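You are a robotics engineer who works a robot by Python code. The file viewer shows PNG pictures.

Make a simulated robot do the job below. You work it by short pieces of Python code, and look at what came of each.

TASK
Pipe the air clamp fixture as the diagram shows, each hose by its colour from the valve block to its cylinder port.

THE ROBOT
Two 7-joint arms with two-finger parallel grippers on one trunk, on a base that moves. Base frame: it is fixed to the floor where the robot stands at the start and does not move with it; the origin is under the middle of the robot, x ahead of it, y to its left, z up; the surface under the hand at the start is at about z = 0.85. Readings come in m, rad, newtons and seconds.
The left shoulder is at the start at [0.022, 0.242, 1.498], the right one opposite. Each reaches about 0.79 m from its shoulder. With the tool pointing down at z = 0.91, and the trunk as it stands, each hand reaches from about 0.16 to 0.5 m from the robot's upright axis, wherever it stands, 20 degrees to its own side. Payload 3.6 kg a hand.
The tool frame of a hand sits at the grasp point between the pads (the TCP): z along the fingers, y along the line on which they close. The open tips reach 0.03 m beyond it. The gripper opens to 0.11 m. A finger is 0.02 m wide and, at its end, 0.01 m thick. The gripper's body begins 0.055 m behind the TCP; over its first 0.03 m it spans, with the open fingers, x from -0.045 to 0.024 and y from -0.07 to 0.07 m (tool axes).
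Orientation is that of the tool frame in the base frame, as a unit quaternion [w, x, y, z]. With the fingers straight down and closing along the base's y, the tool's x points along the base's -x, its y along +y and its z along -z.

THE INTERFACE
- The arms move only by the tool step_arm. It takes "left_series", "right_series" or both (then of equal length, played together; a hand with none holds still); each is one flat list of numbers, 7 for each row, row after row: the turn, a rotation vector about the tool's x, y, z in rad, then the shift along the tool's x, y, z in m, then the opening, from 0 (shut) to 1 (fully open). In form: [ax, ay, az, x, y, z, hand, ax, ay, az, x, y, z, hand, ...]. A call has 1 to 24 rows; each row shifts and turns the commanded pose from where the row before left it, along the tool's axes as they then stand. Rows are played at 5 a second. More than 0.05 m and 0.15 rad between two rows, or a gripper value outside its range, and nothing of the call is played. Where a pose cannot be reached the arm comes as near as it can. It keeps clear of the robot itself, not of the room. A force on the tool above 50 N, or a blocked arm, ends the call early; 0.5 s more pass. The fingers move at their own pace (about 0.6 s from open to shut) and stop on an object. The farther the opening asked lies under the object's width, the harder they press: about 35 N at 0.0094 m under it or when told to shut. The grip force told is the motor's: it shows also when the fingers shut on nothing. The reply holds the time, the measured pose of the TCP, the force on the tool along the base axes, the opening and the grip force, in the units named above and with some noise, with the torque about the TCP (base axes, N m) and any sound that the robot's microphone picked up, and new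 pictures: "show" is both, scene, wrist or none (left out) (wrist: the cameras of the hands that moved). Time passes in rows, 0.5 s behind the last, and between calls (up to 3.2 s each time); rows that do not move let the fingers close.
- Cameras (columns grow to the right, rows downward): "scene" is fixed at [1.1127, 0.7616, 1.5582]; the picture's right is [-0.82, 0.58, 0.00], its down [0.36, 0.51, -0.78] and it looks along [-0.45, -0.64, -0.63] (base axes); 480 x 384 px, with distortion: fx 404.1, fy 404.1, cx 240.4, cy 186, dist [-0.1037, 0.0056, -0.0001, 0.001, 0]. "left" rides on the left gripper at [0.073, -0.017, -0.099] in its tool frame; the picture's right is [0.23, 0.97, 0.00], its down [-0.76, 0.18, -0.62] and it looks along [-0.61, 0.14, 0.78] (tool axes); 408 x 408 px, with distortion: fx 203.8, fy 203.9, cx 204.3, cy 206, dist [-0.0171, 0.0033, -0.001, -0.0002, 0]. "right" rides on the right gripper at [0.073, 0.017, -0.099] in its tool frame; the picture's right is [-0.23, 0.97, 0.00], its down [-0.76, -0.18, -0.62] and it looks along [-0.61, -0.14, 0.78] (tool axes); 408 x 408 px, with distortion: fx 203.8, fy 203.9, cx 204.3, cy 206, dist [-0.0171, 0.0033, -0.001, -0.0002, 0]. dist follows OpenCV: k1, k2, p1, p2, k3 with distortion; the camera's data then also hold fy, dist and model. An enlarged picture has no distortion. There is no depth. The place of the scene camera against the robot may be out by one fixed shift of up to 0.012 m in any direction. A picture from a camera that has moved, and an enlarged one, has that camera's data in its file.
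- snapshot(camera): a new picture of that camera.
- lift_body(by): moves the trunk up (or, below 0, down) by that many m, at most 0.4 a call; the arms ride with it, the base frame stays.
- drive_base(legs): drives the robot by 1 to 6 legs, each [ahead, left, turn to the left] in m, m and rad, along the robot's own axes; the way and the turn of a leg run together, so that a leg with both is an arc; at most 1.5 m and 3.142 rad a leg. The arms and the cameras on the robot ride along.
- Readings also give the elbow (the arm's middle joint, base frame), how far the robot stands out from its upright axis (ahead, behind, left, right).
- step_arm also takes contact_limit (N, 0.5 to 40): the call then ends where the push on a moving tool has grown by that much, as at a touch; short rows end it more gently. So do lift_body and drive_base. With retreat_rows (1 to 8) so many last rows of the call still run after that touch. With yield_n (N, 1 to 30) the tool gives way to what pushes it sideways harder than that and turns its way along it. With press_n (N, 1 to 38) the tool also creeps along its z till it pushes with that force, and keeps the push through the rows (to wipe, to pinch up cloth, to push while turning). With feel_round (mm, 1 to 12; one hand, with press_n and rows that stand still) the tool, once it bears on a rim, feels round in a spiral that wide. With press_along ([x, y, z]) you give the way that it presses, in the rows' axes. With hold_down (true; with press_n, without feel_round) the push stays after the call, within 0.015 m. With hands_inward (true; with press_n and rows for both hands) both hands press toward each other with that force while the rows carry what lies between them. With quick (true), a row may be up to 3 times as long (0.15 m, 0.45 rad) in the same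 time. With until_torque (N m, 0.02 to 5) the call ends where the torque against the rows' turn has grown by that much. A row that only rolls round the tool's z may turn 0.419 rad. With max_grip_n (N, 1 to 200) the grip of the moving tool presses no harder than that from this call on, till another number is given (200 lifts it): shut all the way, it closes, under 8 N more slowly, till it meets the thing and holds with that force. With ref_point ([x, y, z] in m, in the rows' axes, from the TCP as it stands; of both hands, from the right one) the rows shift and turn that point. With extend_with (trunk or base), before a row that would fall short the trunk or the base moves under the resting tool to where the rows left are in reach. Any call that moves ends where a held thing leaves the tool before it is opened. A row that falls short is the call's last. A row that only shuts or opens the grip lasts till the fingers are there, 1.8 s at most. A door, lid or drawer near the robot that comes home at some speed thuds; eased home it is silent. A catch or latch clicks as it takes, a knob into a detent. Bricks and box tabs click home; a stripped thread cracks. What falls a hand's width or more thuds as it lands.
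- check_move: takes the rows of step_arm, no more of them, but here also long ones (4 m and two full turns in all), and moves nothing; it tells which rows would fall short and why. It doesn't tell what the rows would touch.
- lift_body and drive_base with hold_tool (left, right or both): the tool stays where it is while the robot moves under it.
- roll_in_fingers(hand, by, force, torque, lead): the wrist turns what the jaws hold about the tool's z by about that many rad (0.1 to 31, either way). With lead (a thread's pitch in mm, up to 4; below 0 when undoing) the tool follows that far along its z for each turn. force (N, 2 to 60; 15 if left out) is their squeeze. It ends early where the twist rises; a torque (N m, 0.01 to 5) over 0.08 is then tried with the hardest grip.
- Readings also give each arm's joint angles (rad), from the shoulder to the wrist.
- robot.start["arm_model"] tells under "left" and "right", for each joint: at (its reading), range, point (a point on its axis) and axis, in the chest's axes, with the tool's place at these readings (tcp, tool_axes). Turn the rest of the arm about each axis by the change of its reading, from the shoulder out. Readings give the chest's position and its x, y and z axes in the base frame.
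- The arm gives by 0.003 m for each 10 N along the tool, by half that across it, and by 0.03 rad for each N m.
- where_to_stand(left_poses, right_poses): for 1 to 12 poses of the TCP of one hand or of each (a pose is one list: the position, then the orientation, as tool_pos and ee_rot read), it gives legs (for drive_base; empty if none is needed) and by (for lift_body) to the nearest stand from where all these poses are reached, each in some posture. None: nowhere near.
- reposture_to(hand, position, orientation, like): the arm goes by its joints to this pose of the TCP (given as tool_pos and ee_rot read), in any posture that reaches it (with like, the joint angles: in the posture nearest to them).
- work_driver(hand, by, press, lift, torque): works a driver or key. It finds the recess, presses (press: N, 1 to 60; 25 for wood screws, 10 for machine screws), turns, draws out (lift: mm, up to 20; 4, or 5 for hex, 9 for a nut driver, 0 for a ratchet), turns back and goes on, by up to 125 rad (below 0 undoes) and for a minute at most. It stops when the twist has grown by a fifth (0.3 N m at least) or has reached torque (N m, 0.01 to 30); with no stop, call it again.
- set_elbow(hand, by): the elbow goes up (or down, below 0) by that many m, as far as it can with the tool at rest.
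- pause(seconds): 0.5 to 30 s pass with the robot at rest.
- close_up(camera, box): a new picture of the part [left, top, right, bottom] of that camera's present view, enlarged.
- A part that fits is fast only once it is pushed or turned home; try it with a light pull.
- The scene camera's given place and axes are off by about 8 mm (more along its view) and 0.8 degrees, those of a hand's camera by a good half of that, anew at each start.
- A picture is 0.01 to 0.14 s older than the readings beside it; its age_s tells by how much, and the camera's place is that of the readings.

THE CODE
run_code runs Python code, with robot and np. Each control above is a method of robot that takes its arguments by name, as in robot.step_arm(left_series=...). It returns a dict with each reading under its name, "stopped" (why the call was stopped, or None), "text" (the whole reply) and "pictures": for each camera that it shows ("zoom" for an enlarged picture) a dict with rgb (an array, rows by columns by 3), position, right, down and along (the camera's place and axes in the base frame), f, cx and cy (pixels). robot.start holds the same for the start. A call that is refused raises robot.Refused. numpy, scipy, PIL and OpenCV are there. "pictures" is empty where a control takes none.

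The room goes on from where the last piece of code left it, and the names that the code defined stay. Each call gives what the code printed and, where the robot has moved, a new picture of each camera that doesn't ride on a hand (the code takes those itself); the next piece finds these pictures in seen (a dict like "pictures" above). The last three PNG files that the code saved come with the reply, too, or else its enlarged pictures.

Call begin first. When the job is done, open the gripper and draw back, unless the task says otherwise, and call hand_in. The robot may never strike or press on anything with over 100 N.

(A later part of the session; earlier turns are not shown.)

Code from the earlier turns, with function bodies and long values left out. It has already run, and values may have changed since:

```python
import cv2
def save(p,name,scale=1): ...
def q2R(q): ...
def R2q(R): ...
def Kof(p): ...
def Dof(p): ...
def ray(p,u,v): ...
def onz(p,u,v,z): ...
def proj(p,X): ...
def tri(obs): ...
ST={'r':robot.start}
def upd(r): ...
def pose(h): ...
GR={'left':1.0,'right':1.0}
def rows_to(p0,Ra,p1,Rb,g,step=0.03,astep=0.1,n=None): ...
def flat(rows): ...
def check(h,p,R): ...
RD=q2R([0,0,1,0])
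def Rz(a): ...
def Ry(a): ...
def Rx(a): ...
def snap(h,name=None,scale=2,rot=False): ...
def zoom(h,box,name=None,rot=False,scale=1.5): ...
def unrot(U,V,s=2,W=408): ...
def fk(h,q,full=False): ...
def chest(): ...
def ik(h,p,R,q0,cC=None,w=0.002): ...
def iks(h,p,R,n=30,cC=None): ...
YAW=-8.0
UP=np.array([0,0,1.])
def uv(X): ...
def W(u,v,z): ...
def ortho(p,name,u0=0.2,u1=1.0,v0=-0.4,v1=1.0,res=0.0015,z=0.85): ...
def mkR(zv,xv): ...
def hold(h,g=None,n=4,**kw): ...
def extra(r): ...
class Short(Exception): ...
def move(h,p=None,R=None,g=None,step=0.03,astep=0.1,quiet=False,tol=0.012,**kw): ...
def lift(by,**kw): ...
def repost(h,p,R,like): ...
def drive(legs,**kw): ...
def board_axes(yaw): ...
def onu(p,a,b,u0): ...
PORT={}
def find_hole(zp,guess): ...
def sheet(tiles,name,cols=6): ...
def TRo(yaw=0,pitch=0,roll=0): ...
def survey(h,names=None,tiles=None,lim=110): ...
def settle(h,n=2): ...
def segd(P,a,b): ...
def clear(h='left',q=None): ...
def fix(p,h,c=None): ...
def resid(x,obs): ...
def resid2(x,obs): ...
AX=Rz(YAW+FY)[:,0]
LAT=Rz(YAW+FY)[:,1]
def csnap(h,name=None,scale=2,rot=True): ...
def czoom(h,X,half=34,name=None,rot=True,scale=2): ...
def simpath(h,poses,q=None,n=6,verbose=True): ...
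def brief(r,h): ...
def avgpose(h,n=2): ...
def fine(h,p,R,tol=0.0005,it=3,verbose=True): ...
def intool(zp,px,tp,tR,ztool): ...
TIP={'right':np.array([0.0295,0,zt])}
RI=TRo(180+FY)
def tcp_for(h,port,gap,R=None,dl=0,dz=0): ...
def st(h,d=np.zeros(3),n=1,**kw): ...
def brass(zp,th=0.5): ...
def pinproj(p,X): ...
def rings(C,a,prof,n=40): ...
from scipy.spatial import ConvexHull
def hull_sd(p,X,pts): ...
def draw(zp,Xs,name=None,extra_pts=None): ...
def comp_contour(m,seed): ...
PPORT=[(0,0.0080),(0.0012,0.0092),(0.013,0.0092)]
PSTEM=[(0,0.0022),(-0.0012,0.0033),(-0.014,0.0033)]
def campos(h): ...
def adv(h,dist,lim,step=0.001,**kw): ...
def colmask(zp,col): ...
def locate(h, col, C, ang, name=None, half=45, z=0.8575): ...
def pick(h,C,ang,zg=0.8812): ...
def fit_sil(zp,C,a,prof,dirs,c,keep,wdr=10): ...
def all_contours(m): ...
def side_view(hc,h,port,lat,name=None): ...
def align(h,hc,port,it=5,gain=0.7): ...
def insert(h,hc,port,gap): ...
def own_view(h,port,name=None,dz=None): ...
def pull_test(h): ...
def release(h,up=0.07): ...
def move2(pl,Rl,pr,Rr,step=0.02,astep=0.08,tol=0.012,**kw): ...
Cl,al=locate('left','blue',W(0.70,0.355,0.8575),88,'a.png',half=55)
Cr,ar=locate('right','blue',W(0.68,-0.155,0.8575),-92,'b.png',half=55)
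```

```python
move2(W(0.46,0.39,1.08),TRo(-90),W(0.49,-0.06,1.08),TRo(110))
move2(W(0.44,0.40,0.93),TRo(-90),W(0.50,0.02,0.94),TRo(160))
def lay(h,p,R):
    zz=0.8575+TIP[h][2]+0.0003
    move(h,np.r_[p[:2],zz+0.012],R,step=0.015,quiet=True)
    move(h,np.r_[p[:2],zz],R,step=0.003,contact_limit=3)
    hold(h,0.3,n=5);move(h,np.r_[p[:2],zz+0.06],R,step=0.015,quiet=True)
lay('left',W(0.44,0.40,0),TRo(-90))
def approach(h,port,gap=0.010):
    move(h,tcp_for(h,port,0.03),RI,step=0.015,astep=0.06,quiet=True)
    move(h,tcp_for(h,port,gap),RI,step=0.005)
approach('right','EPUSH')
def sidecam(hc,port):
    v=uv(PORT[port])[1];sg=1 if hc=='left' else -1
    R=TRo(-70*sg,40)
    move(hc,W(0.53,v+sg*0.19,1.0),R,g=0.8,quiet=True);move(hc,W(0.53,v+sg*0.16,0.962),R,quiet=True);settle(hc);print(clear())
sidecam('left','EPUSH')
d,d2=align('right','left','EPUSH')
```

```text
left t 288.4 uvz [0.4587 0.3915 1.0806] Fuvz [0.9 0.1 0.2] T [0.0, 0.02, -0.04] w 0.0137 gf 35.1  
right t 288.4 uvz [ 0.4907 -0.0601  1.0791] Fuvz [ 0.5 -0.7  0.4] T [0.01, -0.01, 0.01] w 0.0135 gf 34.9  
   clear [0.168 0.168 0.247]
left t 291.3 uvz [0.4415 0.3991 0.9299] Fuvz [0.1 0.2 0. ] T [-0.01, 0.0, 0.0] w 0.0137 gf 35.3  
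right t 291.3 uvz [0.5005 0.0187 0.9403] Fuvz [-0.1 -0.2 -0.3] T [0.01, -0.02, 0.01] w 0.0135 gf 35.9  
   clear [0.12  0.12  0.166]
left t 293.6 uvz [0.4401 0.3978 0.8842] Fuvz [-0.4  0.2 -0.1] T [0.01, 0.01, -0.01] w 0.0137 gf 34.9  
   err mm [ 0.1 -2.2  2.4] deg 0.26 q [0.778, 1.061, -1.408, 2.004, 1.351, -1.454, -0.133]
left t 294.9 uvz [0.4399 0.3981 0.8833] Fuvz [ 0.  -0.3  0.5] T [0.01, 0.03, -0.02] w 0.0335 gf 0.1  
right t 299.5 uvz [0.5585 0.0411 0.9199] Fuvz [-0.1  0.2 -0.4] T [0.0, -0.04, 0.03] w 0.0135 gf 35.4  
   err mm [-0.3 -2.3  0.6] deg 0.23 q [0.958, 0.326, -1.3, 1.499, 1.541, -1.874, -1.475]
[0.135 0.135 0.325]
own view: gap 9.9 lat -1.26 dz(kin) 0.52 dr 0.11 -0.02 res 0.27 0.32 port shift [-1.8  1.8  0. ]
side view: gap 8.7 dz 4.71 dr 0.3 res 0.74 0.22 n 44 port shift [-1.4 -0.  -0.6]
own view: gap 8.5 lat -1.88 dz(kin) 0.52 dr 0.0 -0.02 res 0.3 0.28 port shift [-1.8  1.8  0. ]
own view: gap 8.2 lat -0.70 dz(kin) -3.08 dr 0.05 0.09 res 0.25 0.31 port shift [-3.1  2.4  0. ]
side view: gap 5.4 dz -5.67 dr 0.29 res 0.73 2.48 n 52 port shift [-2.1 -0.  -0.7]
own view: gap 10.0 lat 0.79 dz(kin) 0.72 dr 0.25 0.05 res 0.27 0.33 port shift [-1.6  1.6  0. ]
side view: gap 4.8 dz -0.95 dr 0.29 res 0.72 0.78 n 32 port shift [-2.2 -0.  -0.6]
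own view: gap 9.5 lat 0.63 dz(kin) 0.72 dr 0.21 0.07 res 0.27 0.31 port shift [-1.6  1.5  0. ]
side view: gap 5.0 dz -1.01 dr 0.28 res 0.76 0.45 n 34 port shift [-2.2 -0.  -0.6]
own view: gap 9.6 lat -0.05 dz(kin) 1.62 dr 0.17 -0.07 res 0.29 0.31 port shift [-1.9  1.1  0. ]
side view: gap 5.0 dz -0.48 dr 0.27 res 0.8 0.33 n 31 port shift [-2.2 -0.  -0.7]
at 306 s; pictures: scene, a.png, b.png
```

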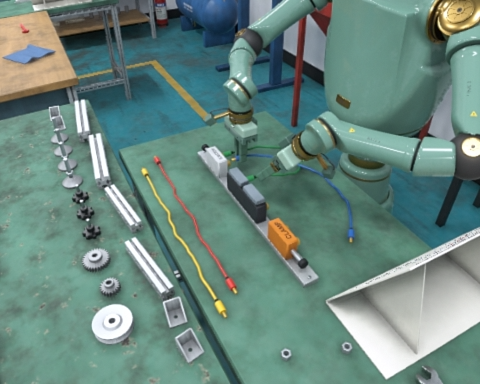

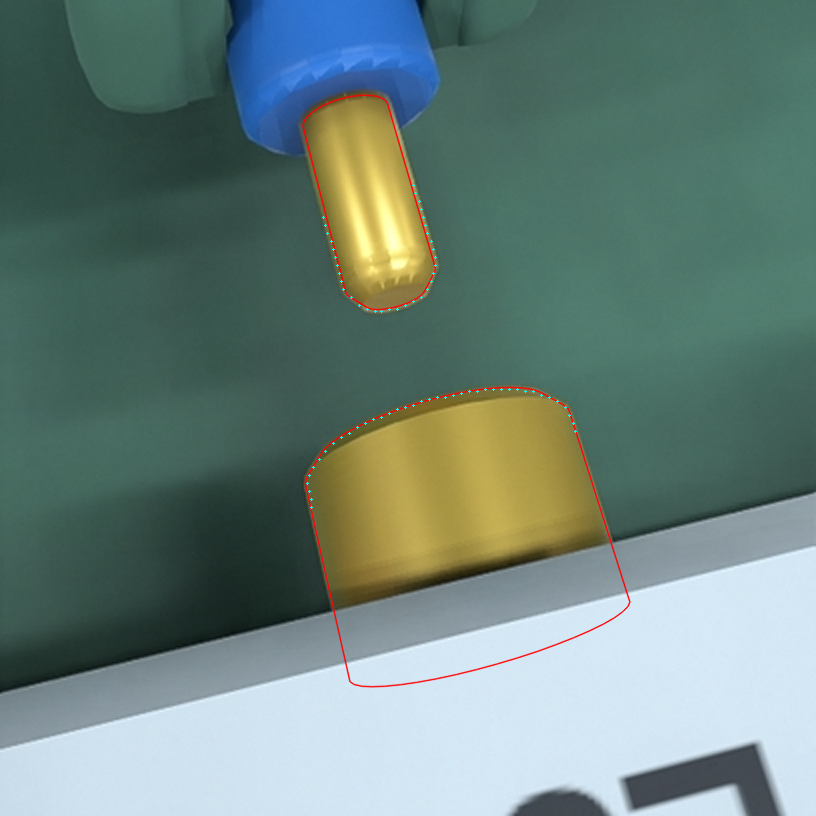

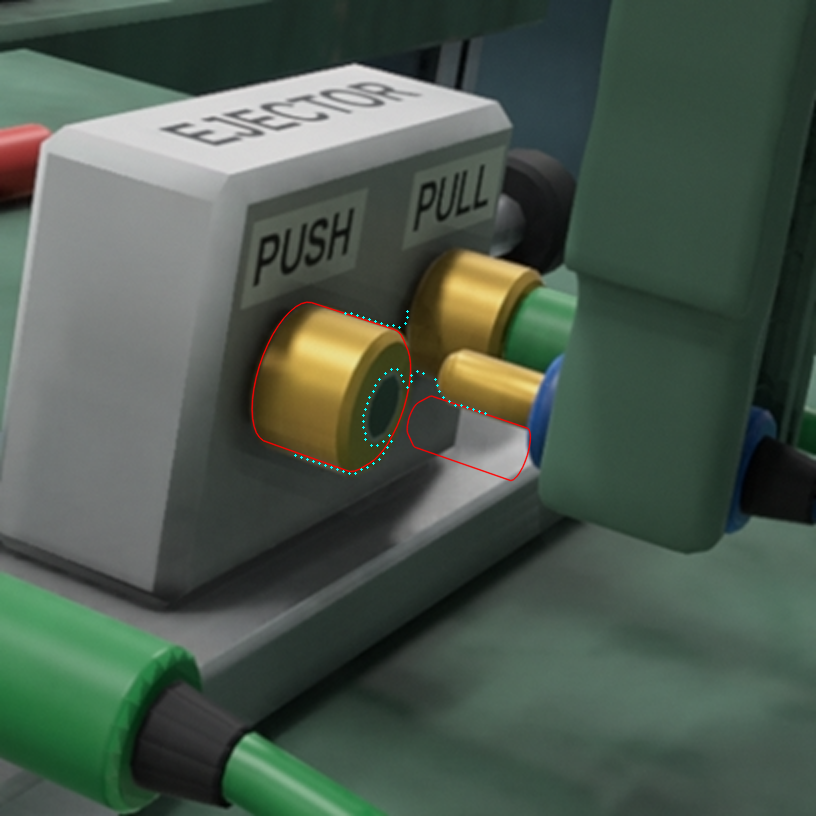

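```python
def polymask(zp,X):
    H=ConvexHull(pinproj(zp,X));im=np.zeros(zp['rgb'].shape[:2],np.uint8);cv2.fillConvexPoly(im,np.round(H.points[H.vertices]*8).astype(np.int32),1,8,3);return im>0
def side_view(hc,h,port,lat,name=None):
    tp,tR=pose(h);tip=tp+tR@TIP[h];P=PORT[port];a=tR[:,0]
    zp=czoom(hc,(tip+P)/2,34);m=brass(zp);c=all_contours(m)
    cp=c[np.abs(hull_sd(zp,rings(P,AX,PPORT),c)[0])<14]
    P1,dr0,e0,c0=fit_sil(zp,P,AX,PPORT,[AX,UP],cp,(-0.03,0.009))
    t0=tip+LAT*(lat-(tip-P1)@LAT)
    others=[Q+P1-P for Q in PORT.values() if abs((Q-P)@LAT)<0.13 and (Q-zp['position'])@zp['along']>0.05]
    ex=np.zeros_like(m)
    for Q in others: ex|=polymask(zp,rings(Q,AX,[(s-0.0003,r+0.0005) for s,r in PPORT]))
    sc=np.where(m,np.where(ex,0.15,1.0),-1.0);best=None
    for ds in np.arange(-5,5.1,1):
        for dz in np.arange(-8,8.1,0.5):
            t=t0+ds*1e-3*AX+dz*1e-3*UP;mm=polymask(zp,rings(t,a,[(0,0.0023),(-0.0012,0.0034),(-0.011,0.0034)],16))
            v=sc[mm].mean()+0.003*ds
            if best is None or v>best[0]: best=(v,t)
    t0=best[1]
    cs=c[np.abs(hull_sd(zp,rings(t0,a,PSTEM),c)[0])<7]
    for Q in others: cs=cs[hull_sd(zp,rings(Q,AX,PPORT),cs)[0]>4]
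    T1,dr,e,c1=fit_sil(zp,t0,a,[(s,r+0.0001) for s,r in PSTEM],[AX,UP],cs,(-0.010,0.01),wdr=1000)
    d=T1-P1
    print('side view: gap %.1f dz %.2f'%(-d@AX*1e3,d[2]*1e3),'(area %.1f)'%((t0-P1)[2]*1e3),'dr',round(dr0,2),'res',round(e0,2),round(e,2),'n',len(c1),'port shift',np.round(uv(P1-P)*1e3,1))
    if name: draw(zp,[rings(T1,a,PSTEM),rings(P1,AX,PPORT)],name,np.r_[c0,c1][::3])
    return d
TIP['right'][2]=0.0215
d,d2=align('right','left','EPUSH')
```

```text
own view: gap 7.6 lat -0.96 dz(kin) 5.62 dr 0.01 -0.06 res 0.24 0.27 port shift [-1.9  1.1  0. ]
side view: gap 7.3 dz 6.42 (area 6.3) dr 0.25 res 0.72 0.29 n 43 port shift [-2.2 -0.  -0.7]
own view: gap 7.3 lat -1.07 dz(kin) 5.62 dr -0.02 -0.08 res 0.23 0.3 port shift [-1.9  1.1  0. ]
own view: gap 7.8 lat 0.32 dz(kin) 3.62 dr 0.05 0.05 res 0.26 0.3 port shift [-1.8  2.   0. ]
side view: gap 7.4 dz 2.87 (area 2.7) dr 0.27 res 0.71 0.27 n 61 port shift [-2.1 -0.  -0.6]
own view: gap 7.3 lat 0.30 dz(kin) 2.42 dr 0.05 0.08 res 0.28 0.32 port shift [-2.9  1.5  0. ]
side view: gap 7.1 dz 1.19 (area 1.0) dr 0.29 res 0.82 0.44 n 93 port shift [-2.1 -0.  -0.6]
own view: gap 6.8 lat -0.00 dz(kin) -0.88 dr -0.01 0.05 res 0.26 0.35 port shift [-2.9  2.4  0. ]
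side view: gap 7.1 dz -1.23 (area -1.2) dr 0.29 res 0.69 0.46 n 91 port shift [-2.1 -0.  -0.7]
own view: gap 8.3 lat -0.13 dz(kin) 0.02 dr 0.02 -0.03 res 0.26 0.28 port shift [-3.1  1.2  0. ]
side view: gap 8.1 dz 0.26 (area 0.2) dr 0.29 res 0.76 0.72 n 93 port shift [-2.1 -0.  -0.7]
at 309 s; pictures: scene, a.png, b.png
```

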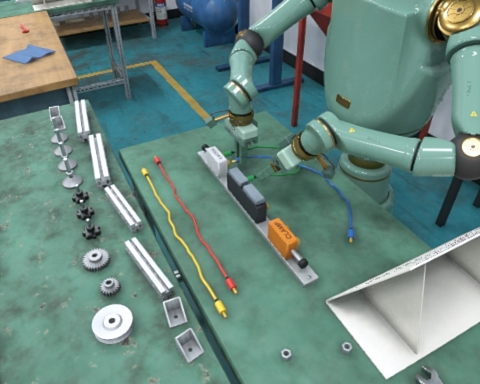

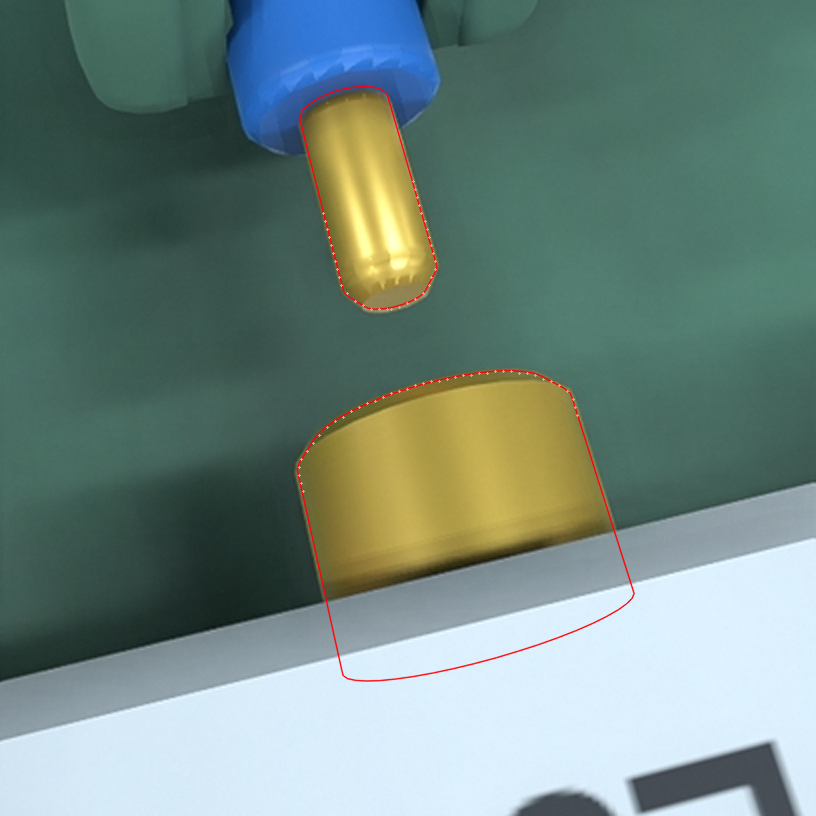

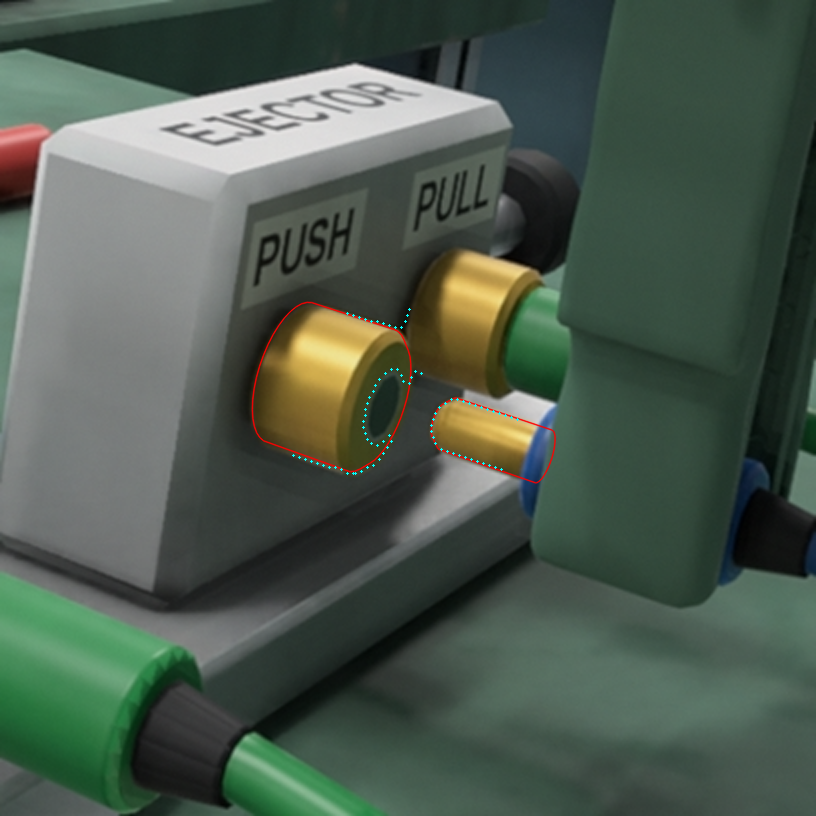

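```python
ok=insert('right','left','EPUSH',0.0082);print(ok)
if ok:
    f=pull_test('right')
    if f>4: release('right');czoom('left',PORT['EPUSH']-0.015*AX,34,'b.png')
```

```text
right t 312.4 uvz [0.5707 0.0443 0.9162] Fuvz [-4.  0. -1.] T [0.01, 0.14, -0.01] w 0.0135 gf 35.0  
  moved 12.8 of gap 8.2
   depth 6.4 [-4.7 -0.2 -1.4] []
   depth 8.4 [-3.5  0.   0.5] []
   depth 9.6 [-7.4 -0.5 -0.9] []
   depth 10.5 [-9.8  0.9 -1.7] []
   depth 12.5 [-13.1  -2.1  -0.2] []
   depth 14.4 [-12.2  -1.9   1.8] ['heard: snap']
   depth 16.8 [-14.5  -2.7   2.4] []
True
   held pull [ 8.9  2.  -2.6] after 6 steps; hand moved -2.7
   relaxed [-1.3  0.6 -1.6]
right t 324.6 uvz [0.5812 0.0448 0.9155] Fuvz [-0.8 -0.3  1. ] T [0.0, 0.0, 0.01] w 0.0227 gf 0.1
at 327 s; pictures: scene, a.png, b.png
```

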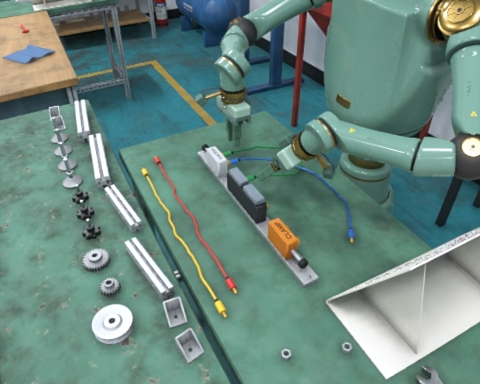

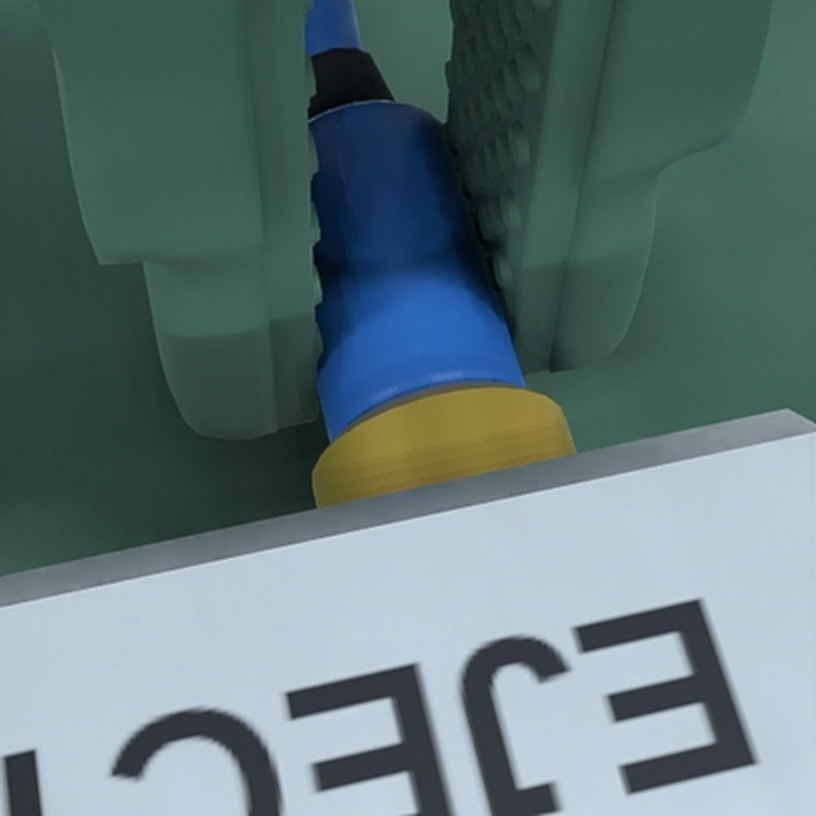

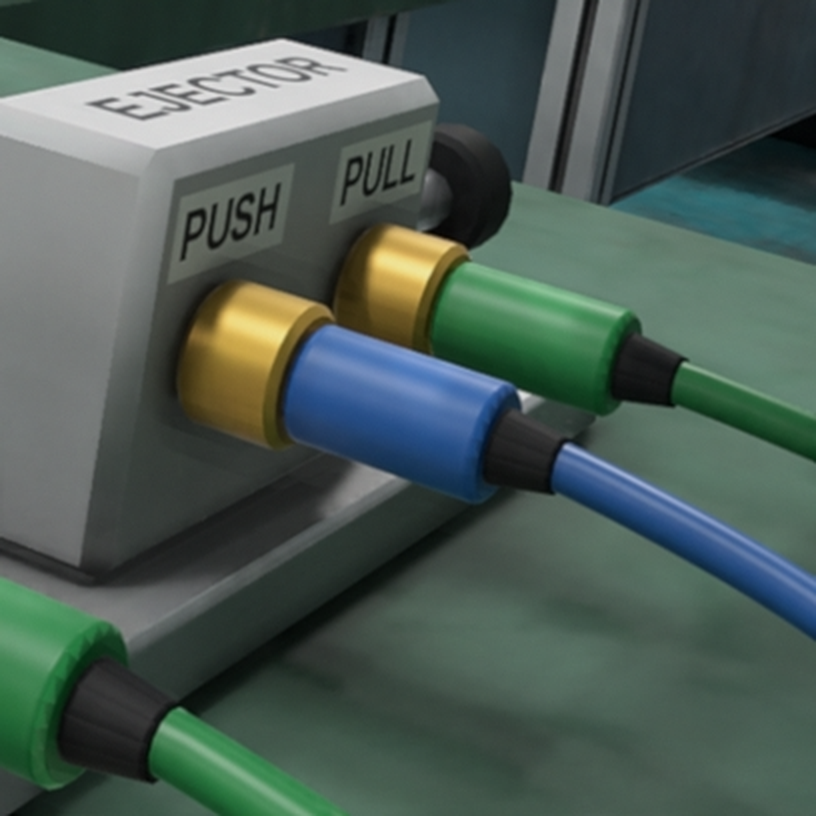

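```python
Sn=snap('scene');SOFF=W(-0.001,-0.011,0)
def from_scene(body,back):
    C=onz(Sn,*body,0.8575)+SOFF;B=onz(Sn,*back,0.8575)+SOFF;dd=uv(C-B);return C,np.degrees(np.arctan2(dd[1],dd[0]))
C,ang=from_scene((351,234),(350,222));print(uv(C),ang)
move('right',W(0.55,-0.02,1.02),TRo(110,15),quiet=True)
move('left',W(0.48,0.33,0.98),TRo(-90,10),g=0.36,quiet=True)
move('left',np.r_[C[:2],0.928],TRo(ang-180),quiet=True);settle('left');print(clear())
C,ang=locate('left','blue',C,ang,'a.png',half=55)
```

```text
[0.4419 0.4102 0.8575] 54.256908644482436
[0.121 0.121 0.155]
plug centre [0.4378 0.4084 0.8575] ang 53.8 res 0.70
at 334 s; pictures: scene, a.png
```

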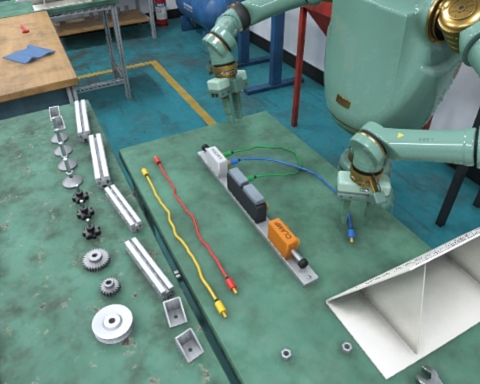

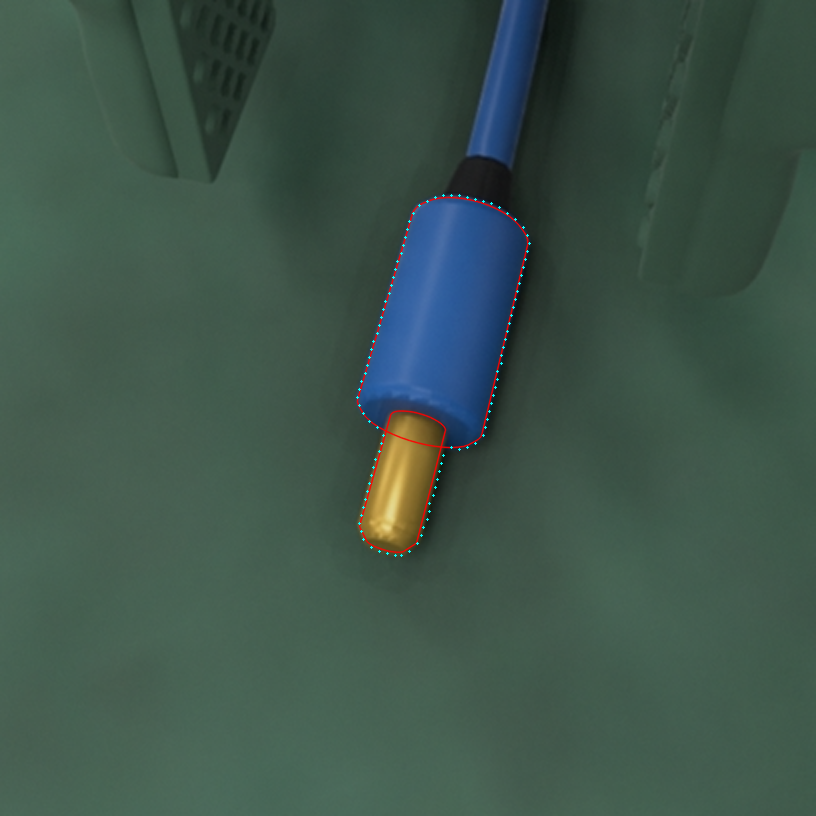

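```python
def pick(h,C,ang,zg=0.8815):
    a=Rz(YAW+ang)[:,0];R=Rz(YAW+ang-180)@RD;G=C-0.0025*a;G[2]=zg
    move(h,G+0.025*UP,R,g=0.3,step=0.015,quiet=True)
    move(h,G,R,step=0.005,contact_limit=4)
    hold(h,0.0,n=5)
    gp,gR=pose(h);TIP[h]=np.array([0.029,0,0.0225])
    w=ST['r'][h+'_gripper_width']
    if not 0.011<w<0.017: raise Short('odd grip width')
    return gp,R
gp,R=pick('left',C,ang)
move('left',W(0.46,0.37,0.93),R,step=0.01,quiet=True)
move('left',W(0.50,0.27,0.93),TRo(-170),step=0.015,astep=0.06,quiet=True)
approach('left','V2',0.012)
sidecam('right','V2')
d,d2=align('left','right','V2')
```

```text
left t 336.1 uvz [0.4379 0.4056 0.8813] Fuvz [-0.7 -0.1 -0.2] T [0.02, 0.02, 0.02] w 0.0327 gf 0.0  
   err mm [ 1.6 -0.8 -0.2] deg 0.29 q [0.782, 1.08, -1.419, 1.998, 1.354, -1.433, -0.791]
left t 337.5 uvz [0.4382 0.4057 0.8811] Fuvz [-1.   0.1 -0.3] T [0.03, 0.01, -0.03] w 0.0139 gf 34.9  
left t 345.0 uvz [0.5522 0.2163 0.9161] Fuvz [-0.2  0.7 -0.4] T [-0.03, 0.02, -0.01] w 0.0139 gf 35.0  
   err mm [ 0.3  0.4 -1.2] deg 0.37 q [1.035, 0.445, -1.433, 1.581, 1.569, -1.742, -1.454]
[0.222 0.222 0.335]
own view: gap 8.9 lat -1.66 dz(kin) -0.94 dr 0.09 0.03 res 0.27 0.3 port shift [-3.4  1.2  0. ]
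side view: gap 8.5 dz 0.10 (area -0.0) dr 0.23 res 0.57 0.65 n 89 port shift [ 0.2  0.  -0.9]
own view: gap 8.6 lat -1.51 dz(kin) -0.94 dr 0.06 0.03 res 0.25 0.26 port shift [-3.4  1.2  0. ]
own view: gap 8.8 lat -0.33 dz(kin) 0.36 dr 0.09 0.1 res 0.26 0.29 port shift [-3.2  1.4  0. ]
side view: gap 8.4 dz 0.78 (area 0.8) dr 0.21 res 0.5 0.54 n 73 port shift [ 0.2  0.  -0.9]
own view: gap 9.2 lat 0.23 dz(kin) -0.14 dr 0.09 0.14 res 0.26 0.29 port shift [-2.6  1.   0. ]
side view: gap 8.9 dz 0.08 (area -0.2) dr 0.22 res 0.43 0.77 n 89 port shift [ 0.2  0.  -0.9]
at 350 s; pictures: scene, a.png, b.png
```

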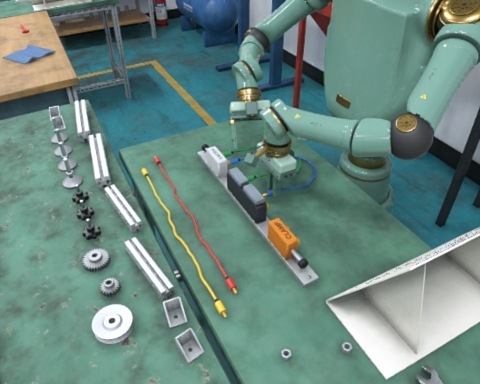

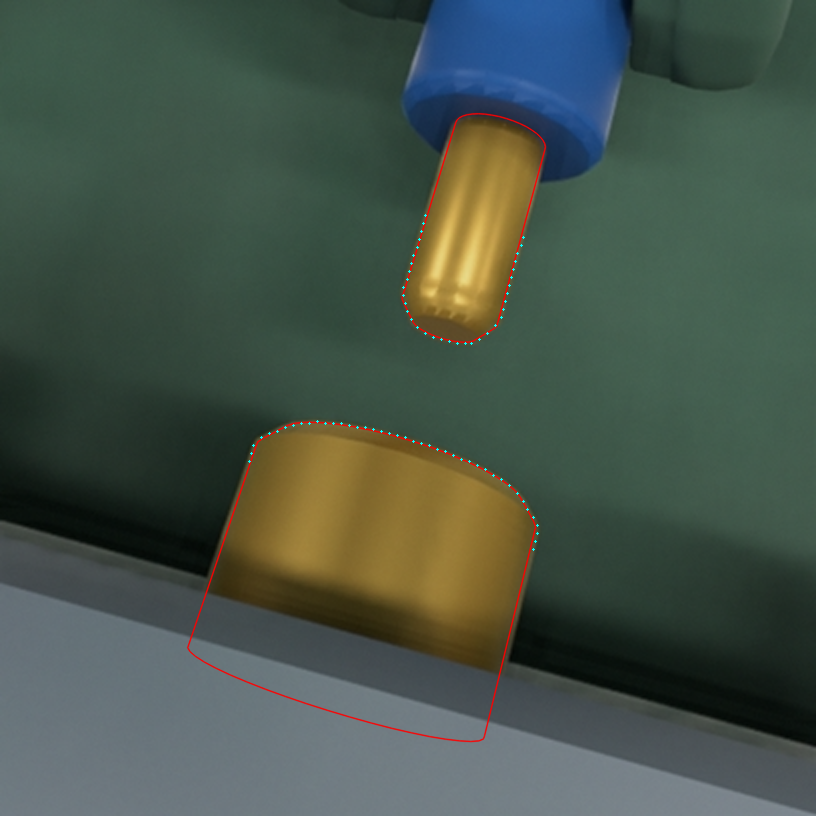

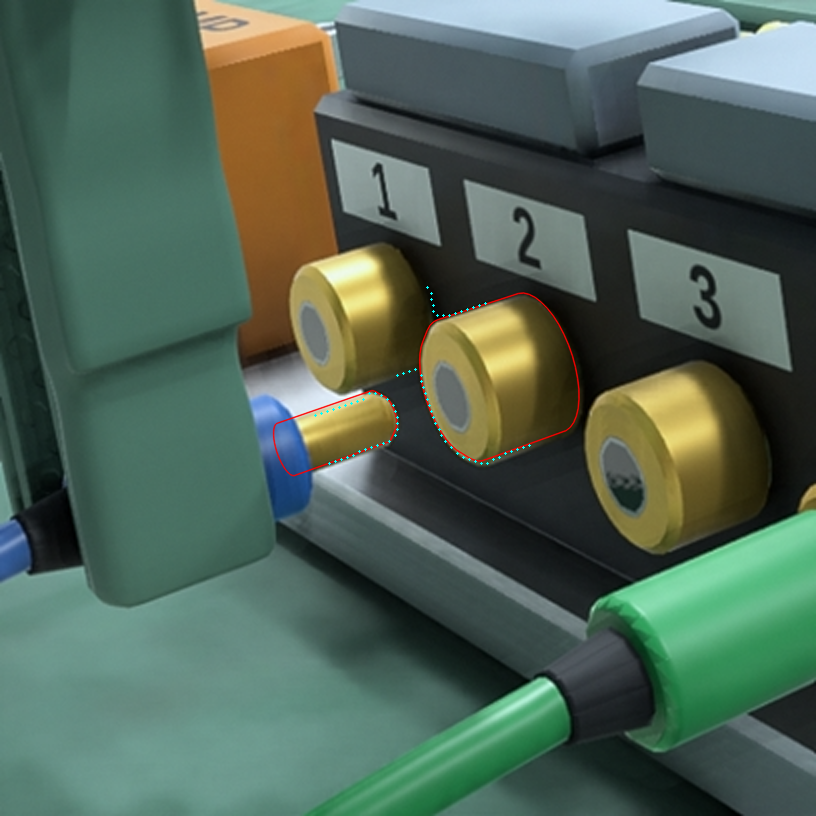

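```python
ok=insert('left','right','V2',0.009);print(ok)
if ok:
    f=pull_test('left')
    if f>4: release('left');czoom('right',PORT['V2']-0.015*AX,34,'b.png')
```

```text
left t 353.4 uvz [0.5607 0.2182 0.9156] Fuvz [ 0.7  0.6 -0.4] T [-0.01, -0.01, 0.03] w 0.0139 gf 35.8 ["stopped in row 12 (left hand): the force on the tool changed by as much as was asked; the commanded pose now lies on the row's line, as far along as t"] stopped in row 12 (left hand):
  moved 10.1 of gap 9.0
False
at 353 s; pictures: scene, b.png, a.png
```

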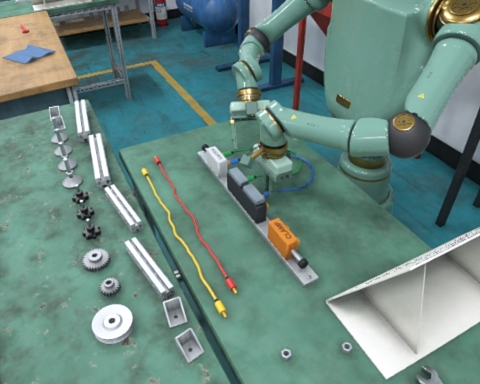

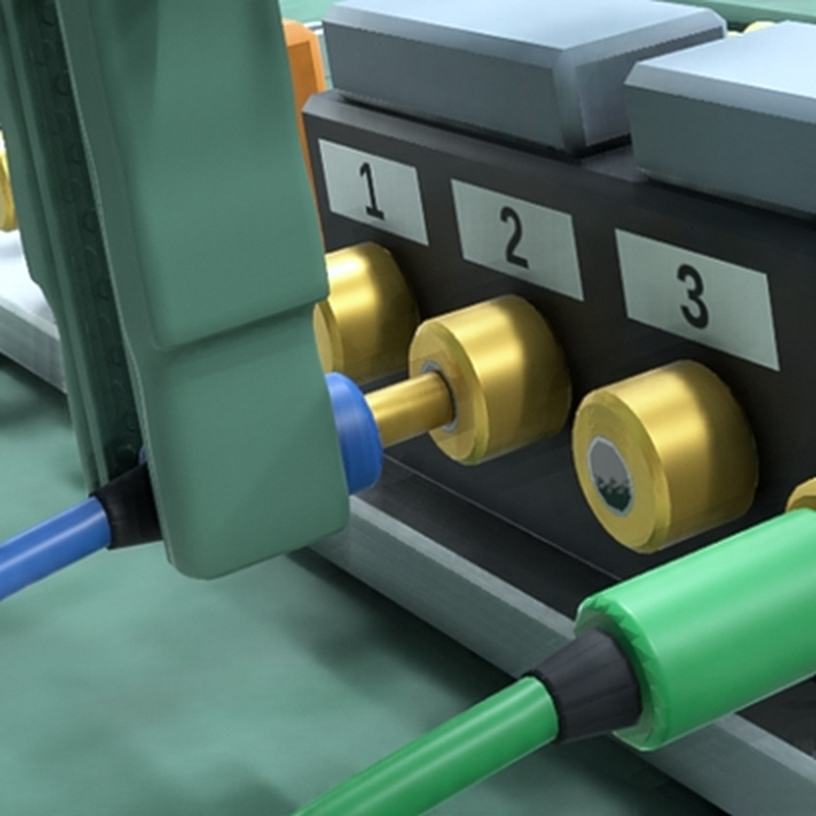

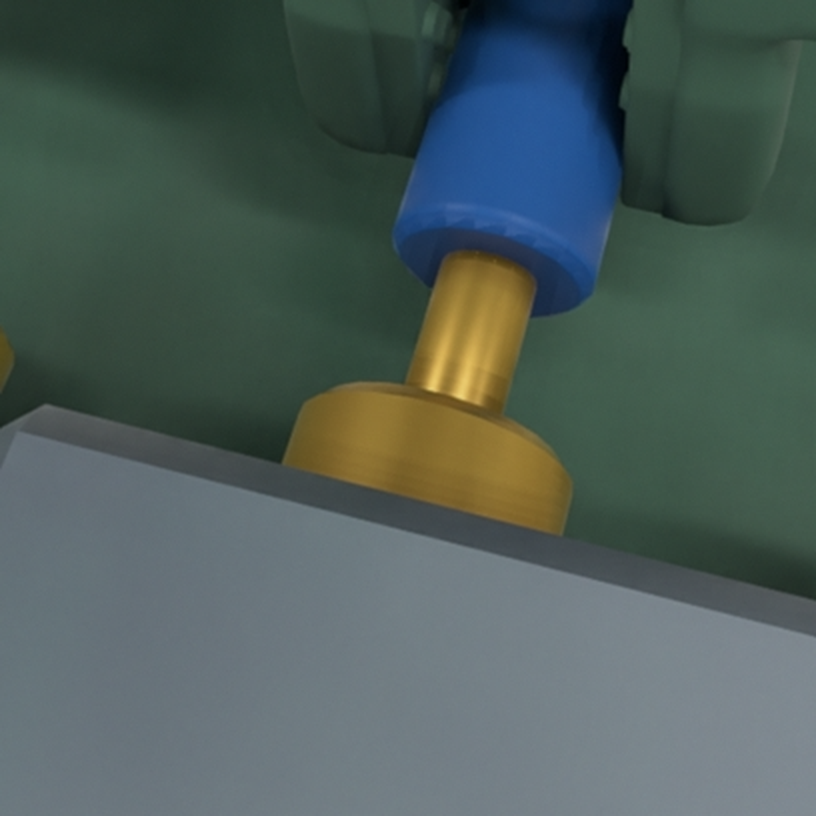

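```python
c0=campos('left')
for i in range(4):
    r=st('left',0.001*AX,1,contact_limit=10);r=st('left',np.zeros(3),2);F=uv(r['left_contact_force'])
    print(np.round(uv(campos('left')-c0)*1e3,1),np.round(F,1),r['left_torque'],extra(r))
    if F[0]<-8: break
czoom('right',PORT['V2']-0.005*AX,34,'b.png');czoom('left',PORT['V2']-0.005*AX,45,'a.png');
```

```text
[ 1.3 -1.3  0.4] [-1.   0.3  0.8] [0.04, 0.02, 0.01] []
[2.  0.3 0.3] [-1.4  0.8  1.3] [-0.01, -0.01, -0.01] []
[ 2.  -1.5 -0.6] [-3.1  1.4 -0.5] [0.03, 0.06, 0.0] []
[ 2.7 -1.  -0.7] [-3.9 -0.7 -0.7] [-0.02, 0.08, 0.01] []
at 358 s; pictures: scene, b.png, a.png
```

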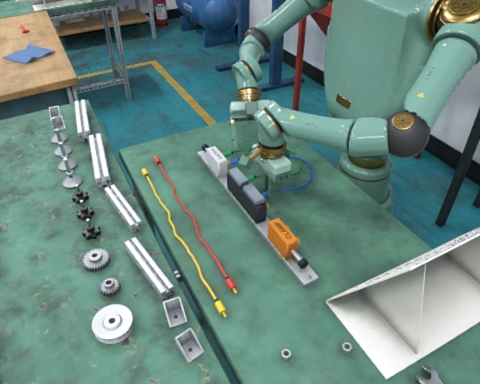

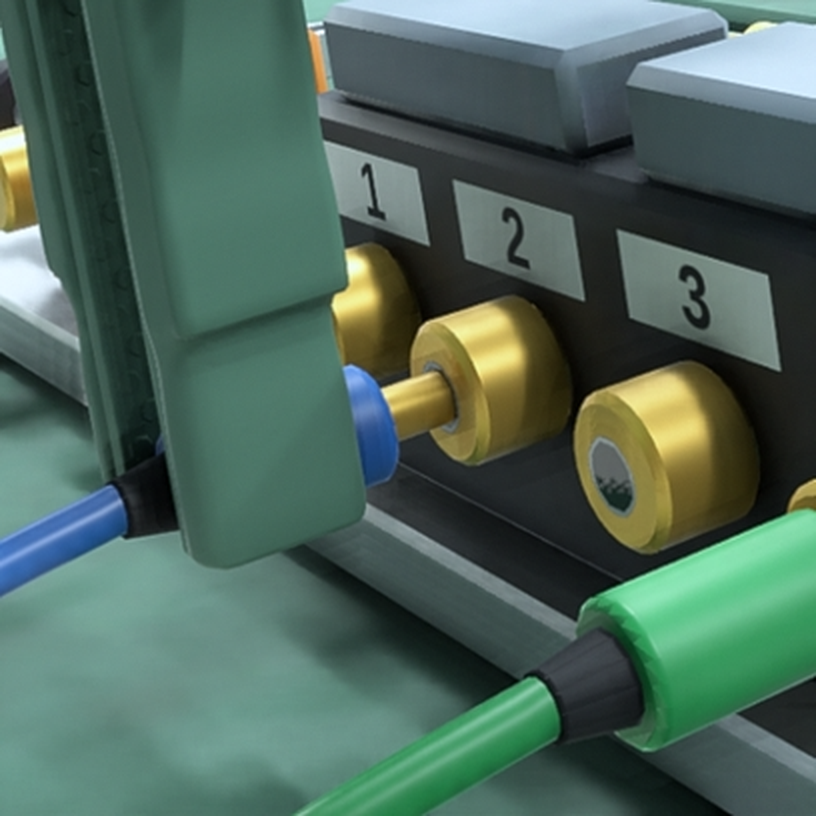

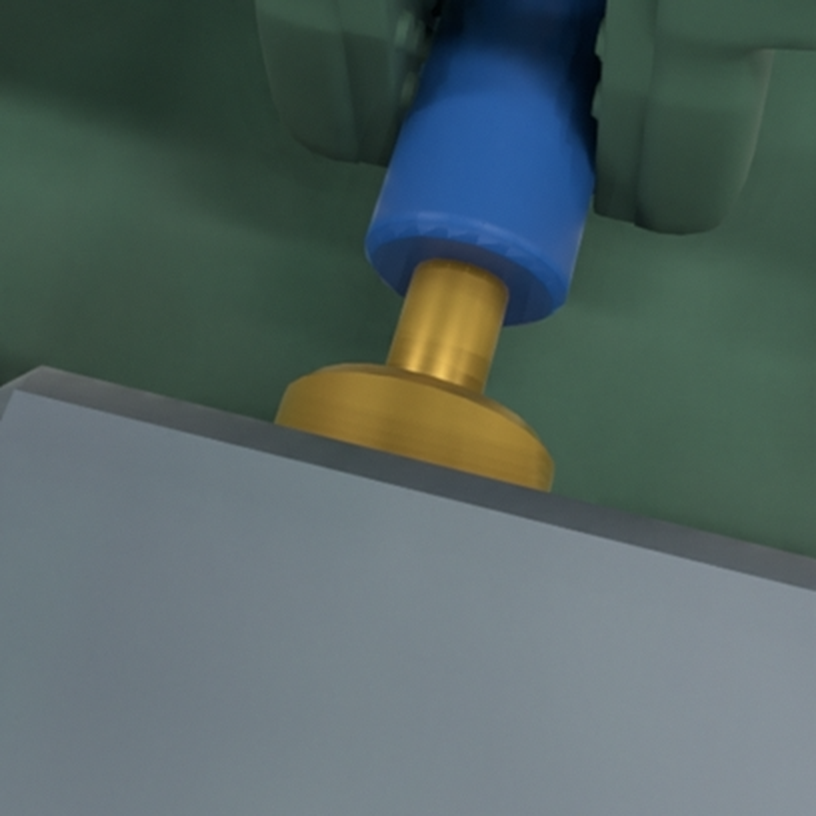

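```python
def home(h,hc,port):
    c0=campos(h);snapd=False
    for i in range(13):
        r=st(h,0.002*AX,2,contact_limit=15);F=uv(r[h+'_contact_force']);mv=(campos(h)-c0)@AX
        print('   on %.1f'%(mv*1e3),np.round(F,1),extra(r))
        if any('snap' in x for x in extra(r)): snapd=True
        if snapd and F[0]<-14: break
        if r['stopped'] or F[0]<-26: break
    czoom(hc,PORT[port]-0.005*AX,34,'b.png');czoom(h,PORT[port]-0.005*AX,45,'a.png')
    return snapd
def finish(h,hc,port,ok):
    print('snapped',ok)
    if ok:
        f=pull_test(h)
        if f>4: release(h);czoom(hc,PORT[port]-0.015*AX,34,'b.png')
finish('left','right','V2',home('left','right','V2'))
```

```text
on 2.8 [-5.4  0.9 -1. ] []
   on 4.1 [-3.9 -0.   0.8] []
   on 5.1 [-6.9 -0.6  1.7] []
   on 6.9 [-9.6  0.3  2.1] []
   on 7.2 [-13.3   0.    2.3] []
   on 8.8 [-11.7  -0.1   2. ] []
   on 11.5 [-12.1   1.1   2.6] ['heard: snap']
   on 11.1 [-17.6   2.8   4.7] []
snapped True
   held pull [10.6 -2.9 -2.8] after 8 steps; hand moved -0.8
   relaxed [-2.3 -0.2 -0.4]
left t 371.4 uvz [0.576  0.2178 0.9169] Fuvz [-0.1 -0.   1.2] T [-0.02, -0.03, 0.03] w 0.0215 gf 0.1
at 373 s; pictures: scene, a.png, b.png
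```

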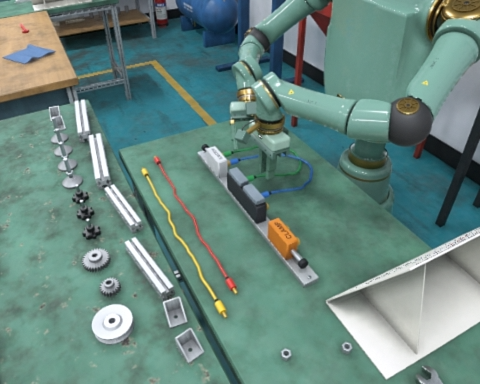

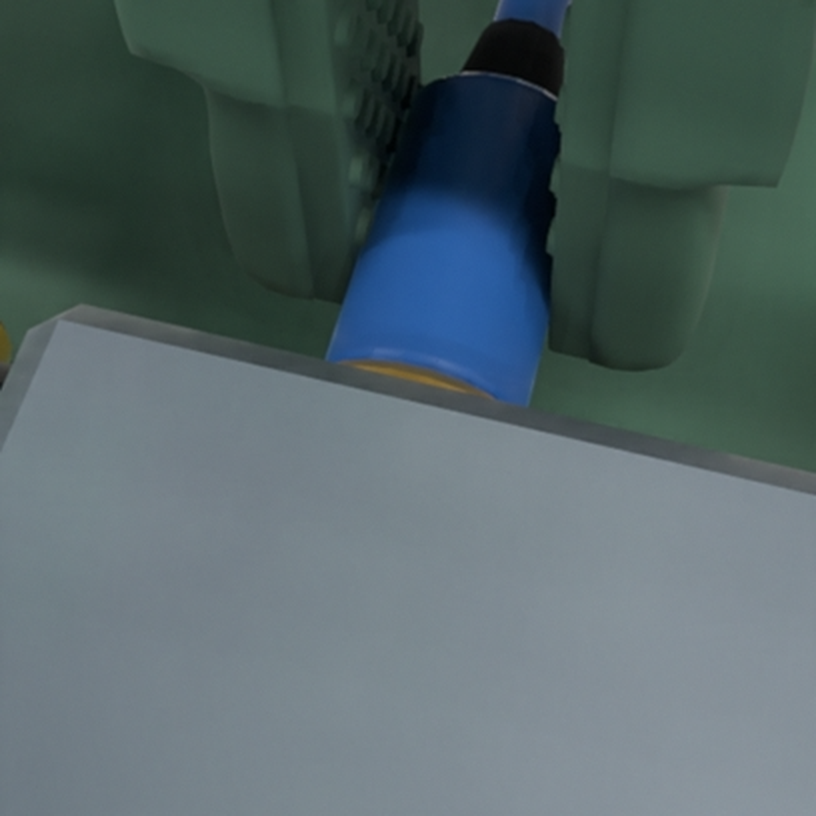

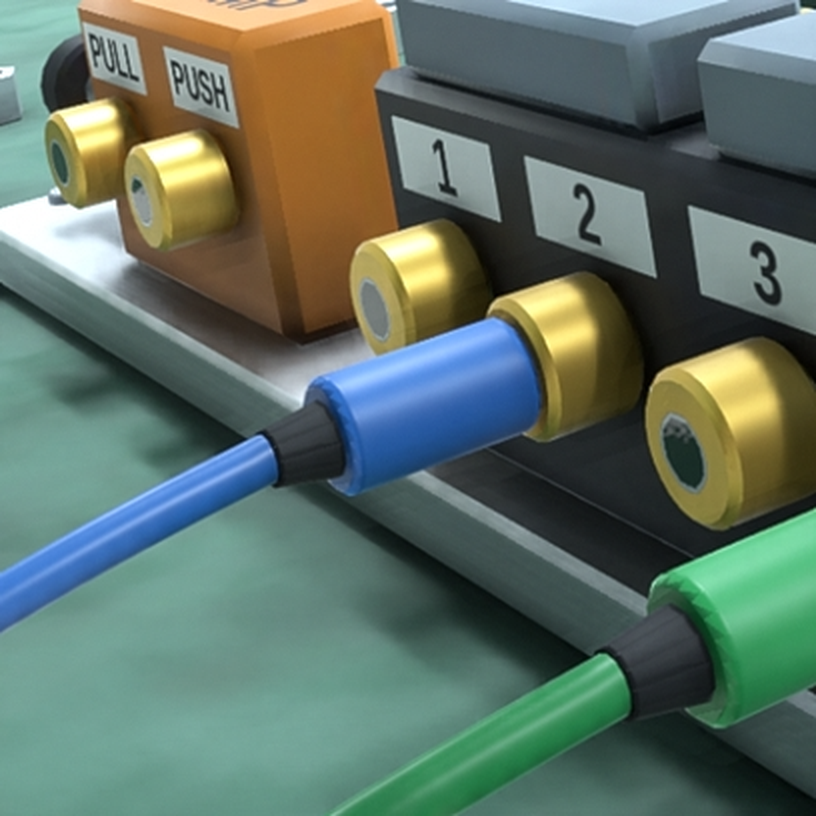

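```python
GR['left']=GR['right']=0.36
move2(W(0.68,0.40,1.10),TRo(-90),W(0.56,-0.12,1.10),TRo(120,10))
lift(-0.08)
move('right',W(0.50,-0.16,1.0),TRo(135,10),g=1.0)
Pr=csnap('right','r.png')
c,C_=chest();print(uv(c),[np.round(uv(c+C_@[0.135,0,zz]),3) for zz in [-0.1,-0.275,-0.35]])
```

```text
left t 377.9 uvz [0.6806 0.4002 1.0999] Fuvz [ 0.3 -0.9  0.4] T [-0.02, 0.04, -0.01] w 0.0393 gf 0.0  
right t 377.9 uvz [ 0.562  -0.1195  1.1   ] Fuvz [-0.3  0.8  0.3] T [-0.03, 0.01, 0.03] w 0.0393 gf 0.0  
   clear [0.243 0.243 0.26 ]
lift None [0.1717, 0.0898, 1.2384] [0.9852, -0.1357, -0.1051] L [0.6793 0.4004 1.0204] R [ 0.5594 -0.1204  1.0225] []
right t 380.6 uvz [ 0.5015 -0.1599  0.9955] Fuvz [-0.3  0.2  0.1] T [0.02, 0.03, 0.01] w 0.1099 gf 0.1  
   err mm [ 1.5  0.1 -4.5] deg 0.16 q [1.264, 1.119, -1.257, 2.089, 2.178, -1.92, -0.791]
[0.1594 0.1108 1.2388] [array([0.283, 0.111, 1.125]), array([0.265, 0.111, 0.951]), array([0.257, 0.111, 0.876])]
at 381 s; pictures: scene, r.png
```

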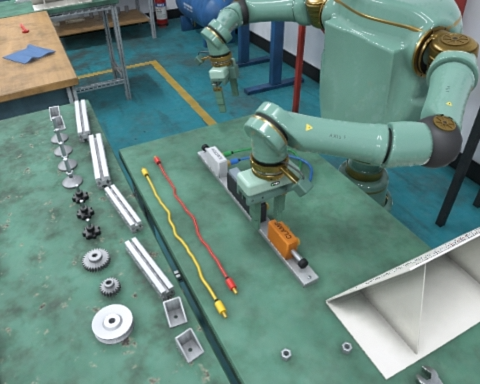

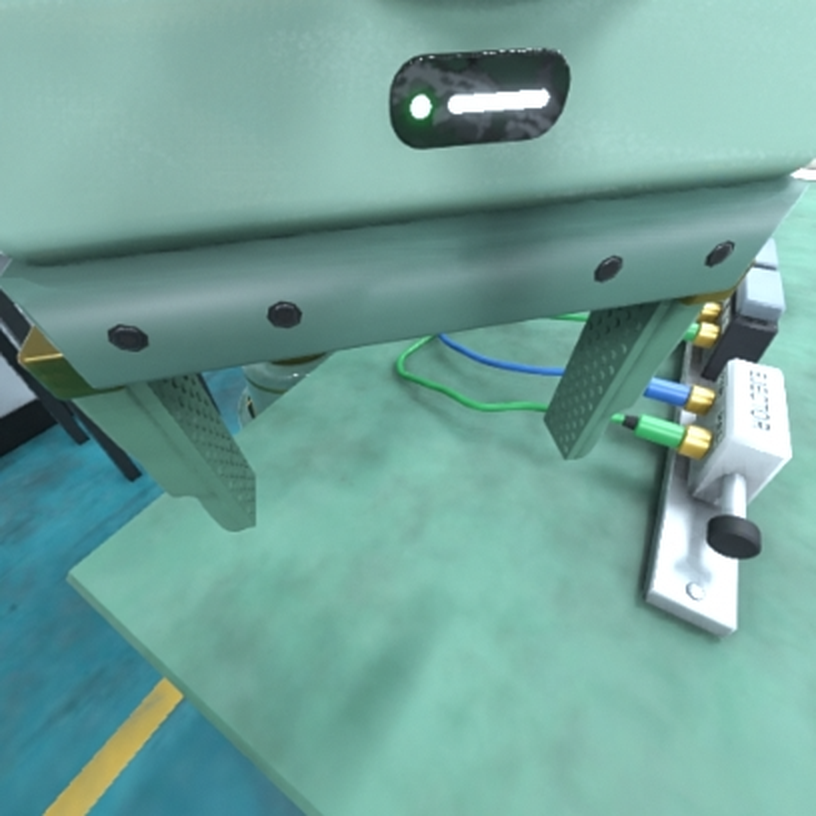

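```python
print(check('right',W(0.36,-0.19,0.97),TRo(100,55)))
move('right',W(0.36,-0.19,0.97),TRo(100,55))
Pr=csnap('right','r.png')
c,C_=chest();print(2*(407.25-proj(Pr,[c+C_@[0.135,0,zz] for zz in [-0.2,-0.275,-0.35]]+[W(0.295,0.11,0.85),W(0.275,0.11,0.85),W(0.255,0.11,0.85)])))
```

```text
every row is in reach
right t 383.1 uvz [ 0.3591 -0.191   0.9745] Fuvz [-0.5 -0.2  0.1] T [-0.02, -0.02, 0.02] w 0.1099 gf 0.1  
   err mm [-0.9 -1.   4.5] deg 0.26 q [0.831, 1.716, -1.384, 2.162, 2.759, -1.119, -1.625]
[[329.5068 383.5761]
 [334.1499 454.5952]
 [338.9235 526.3822]
 [379.5292 545.7201]
 [360.6796 548.8824]
 [341.9037 552.0245]]
at 383 s; pictures: scene, r.png
```

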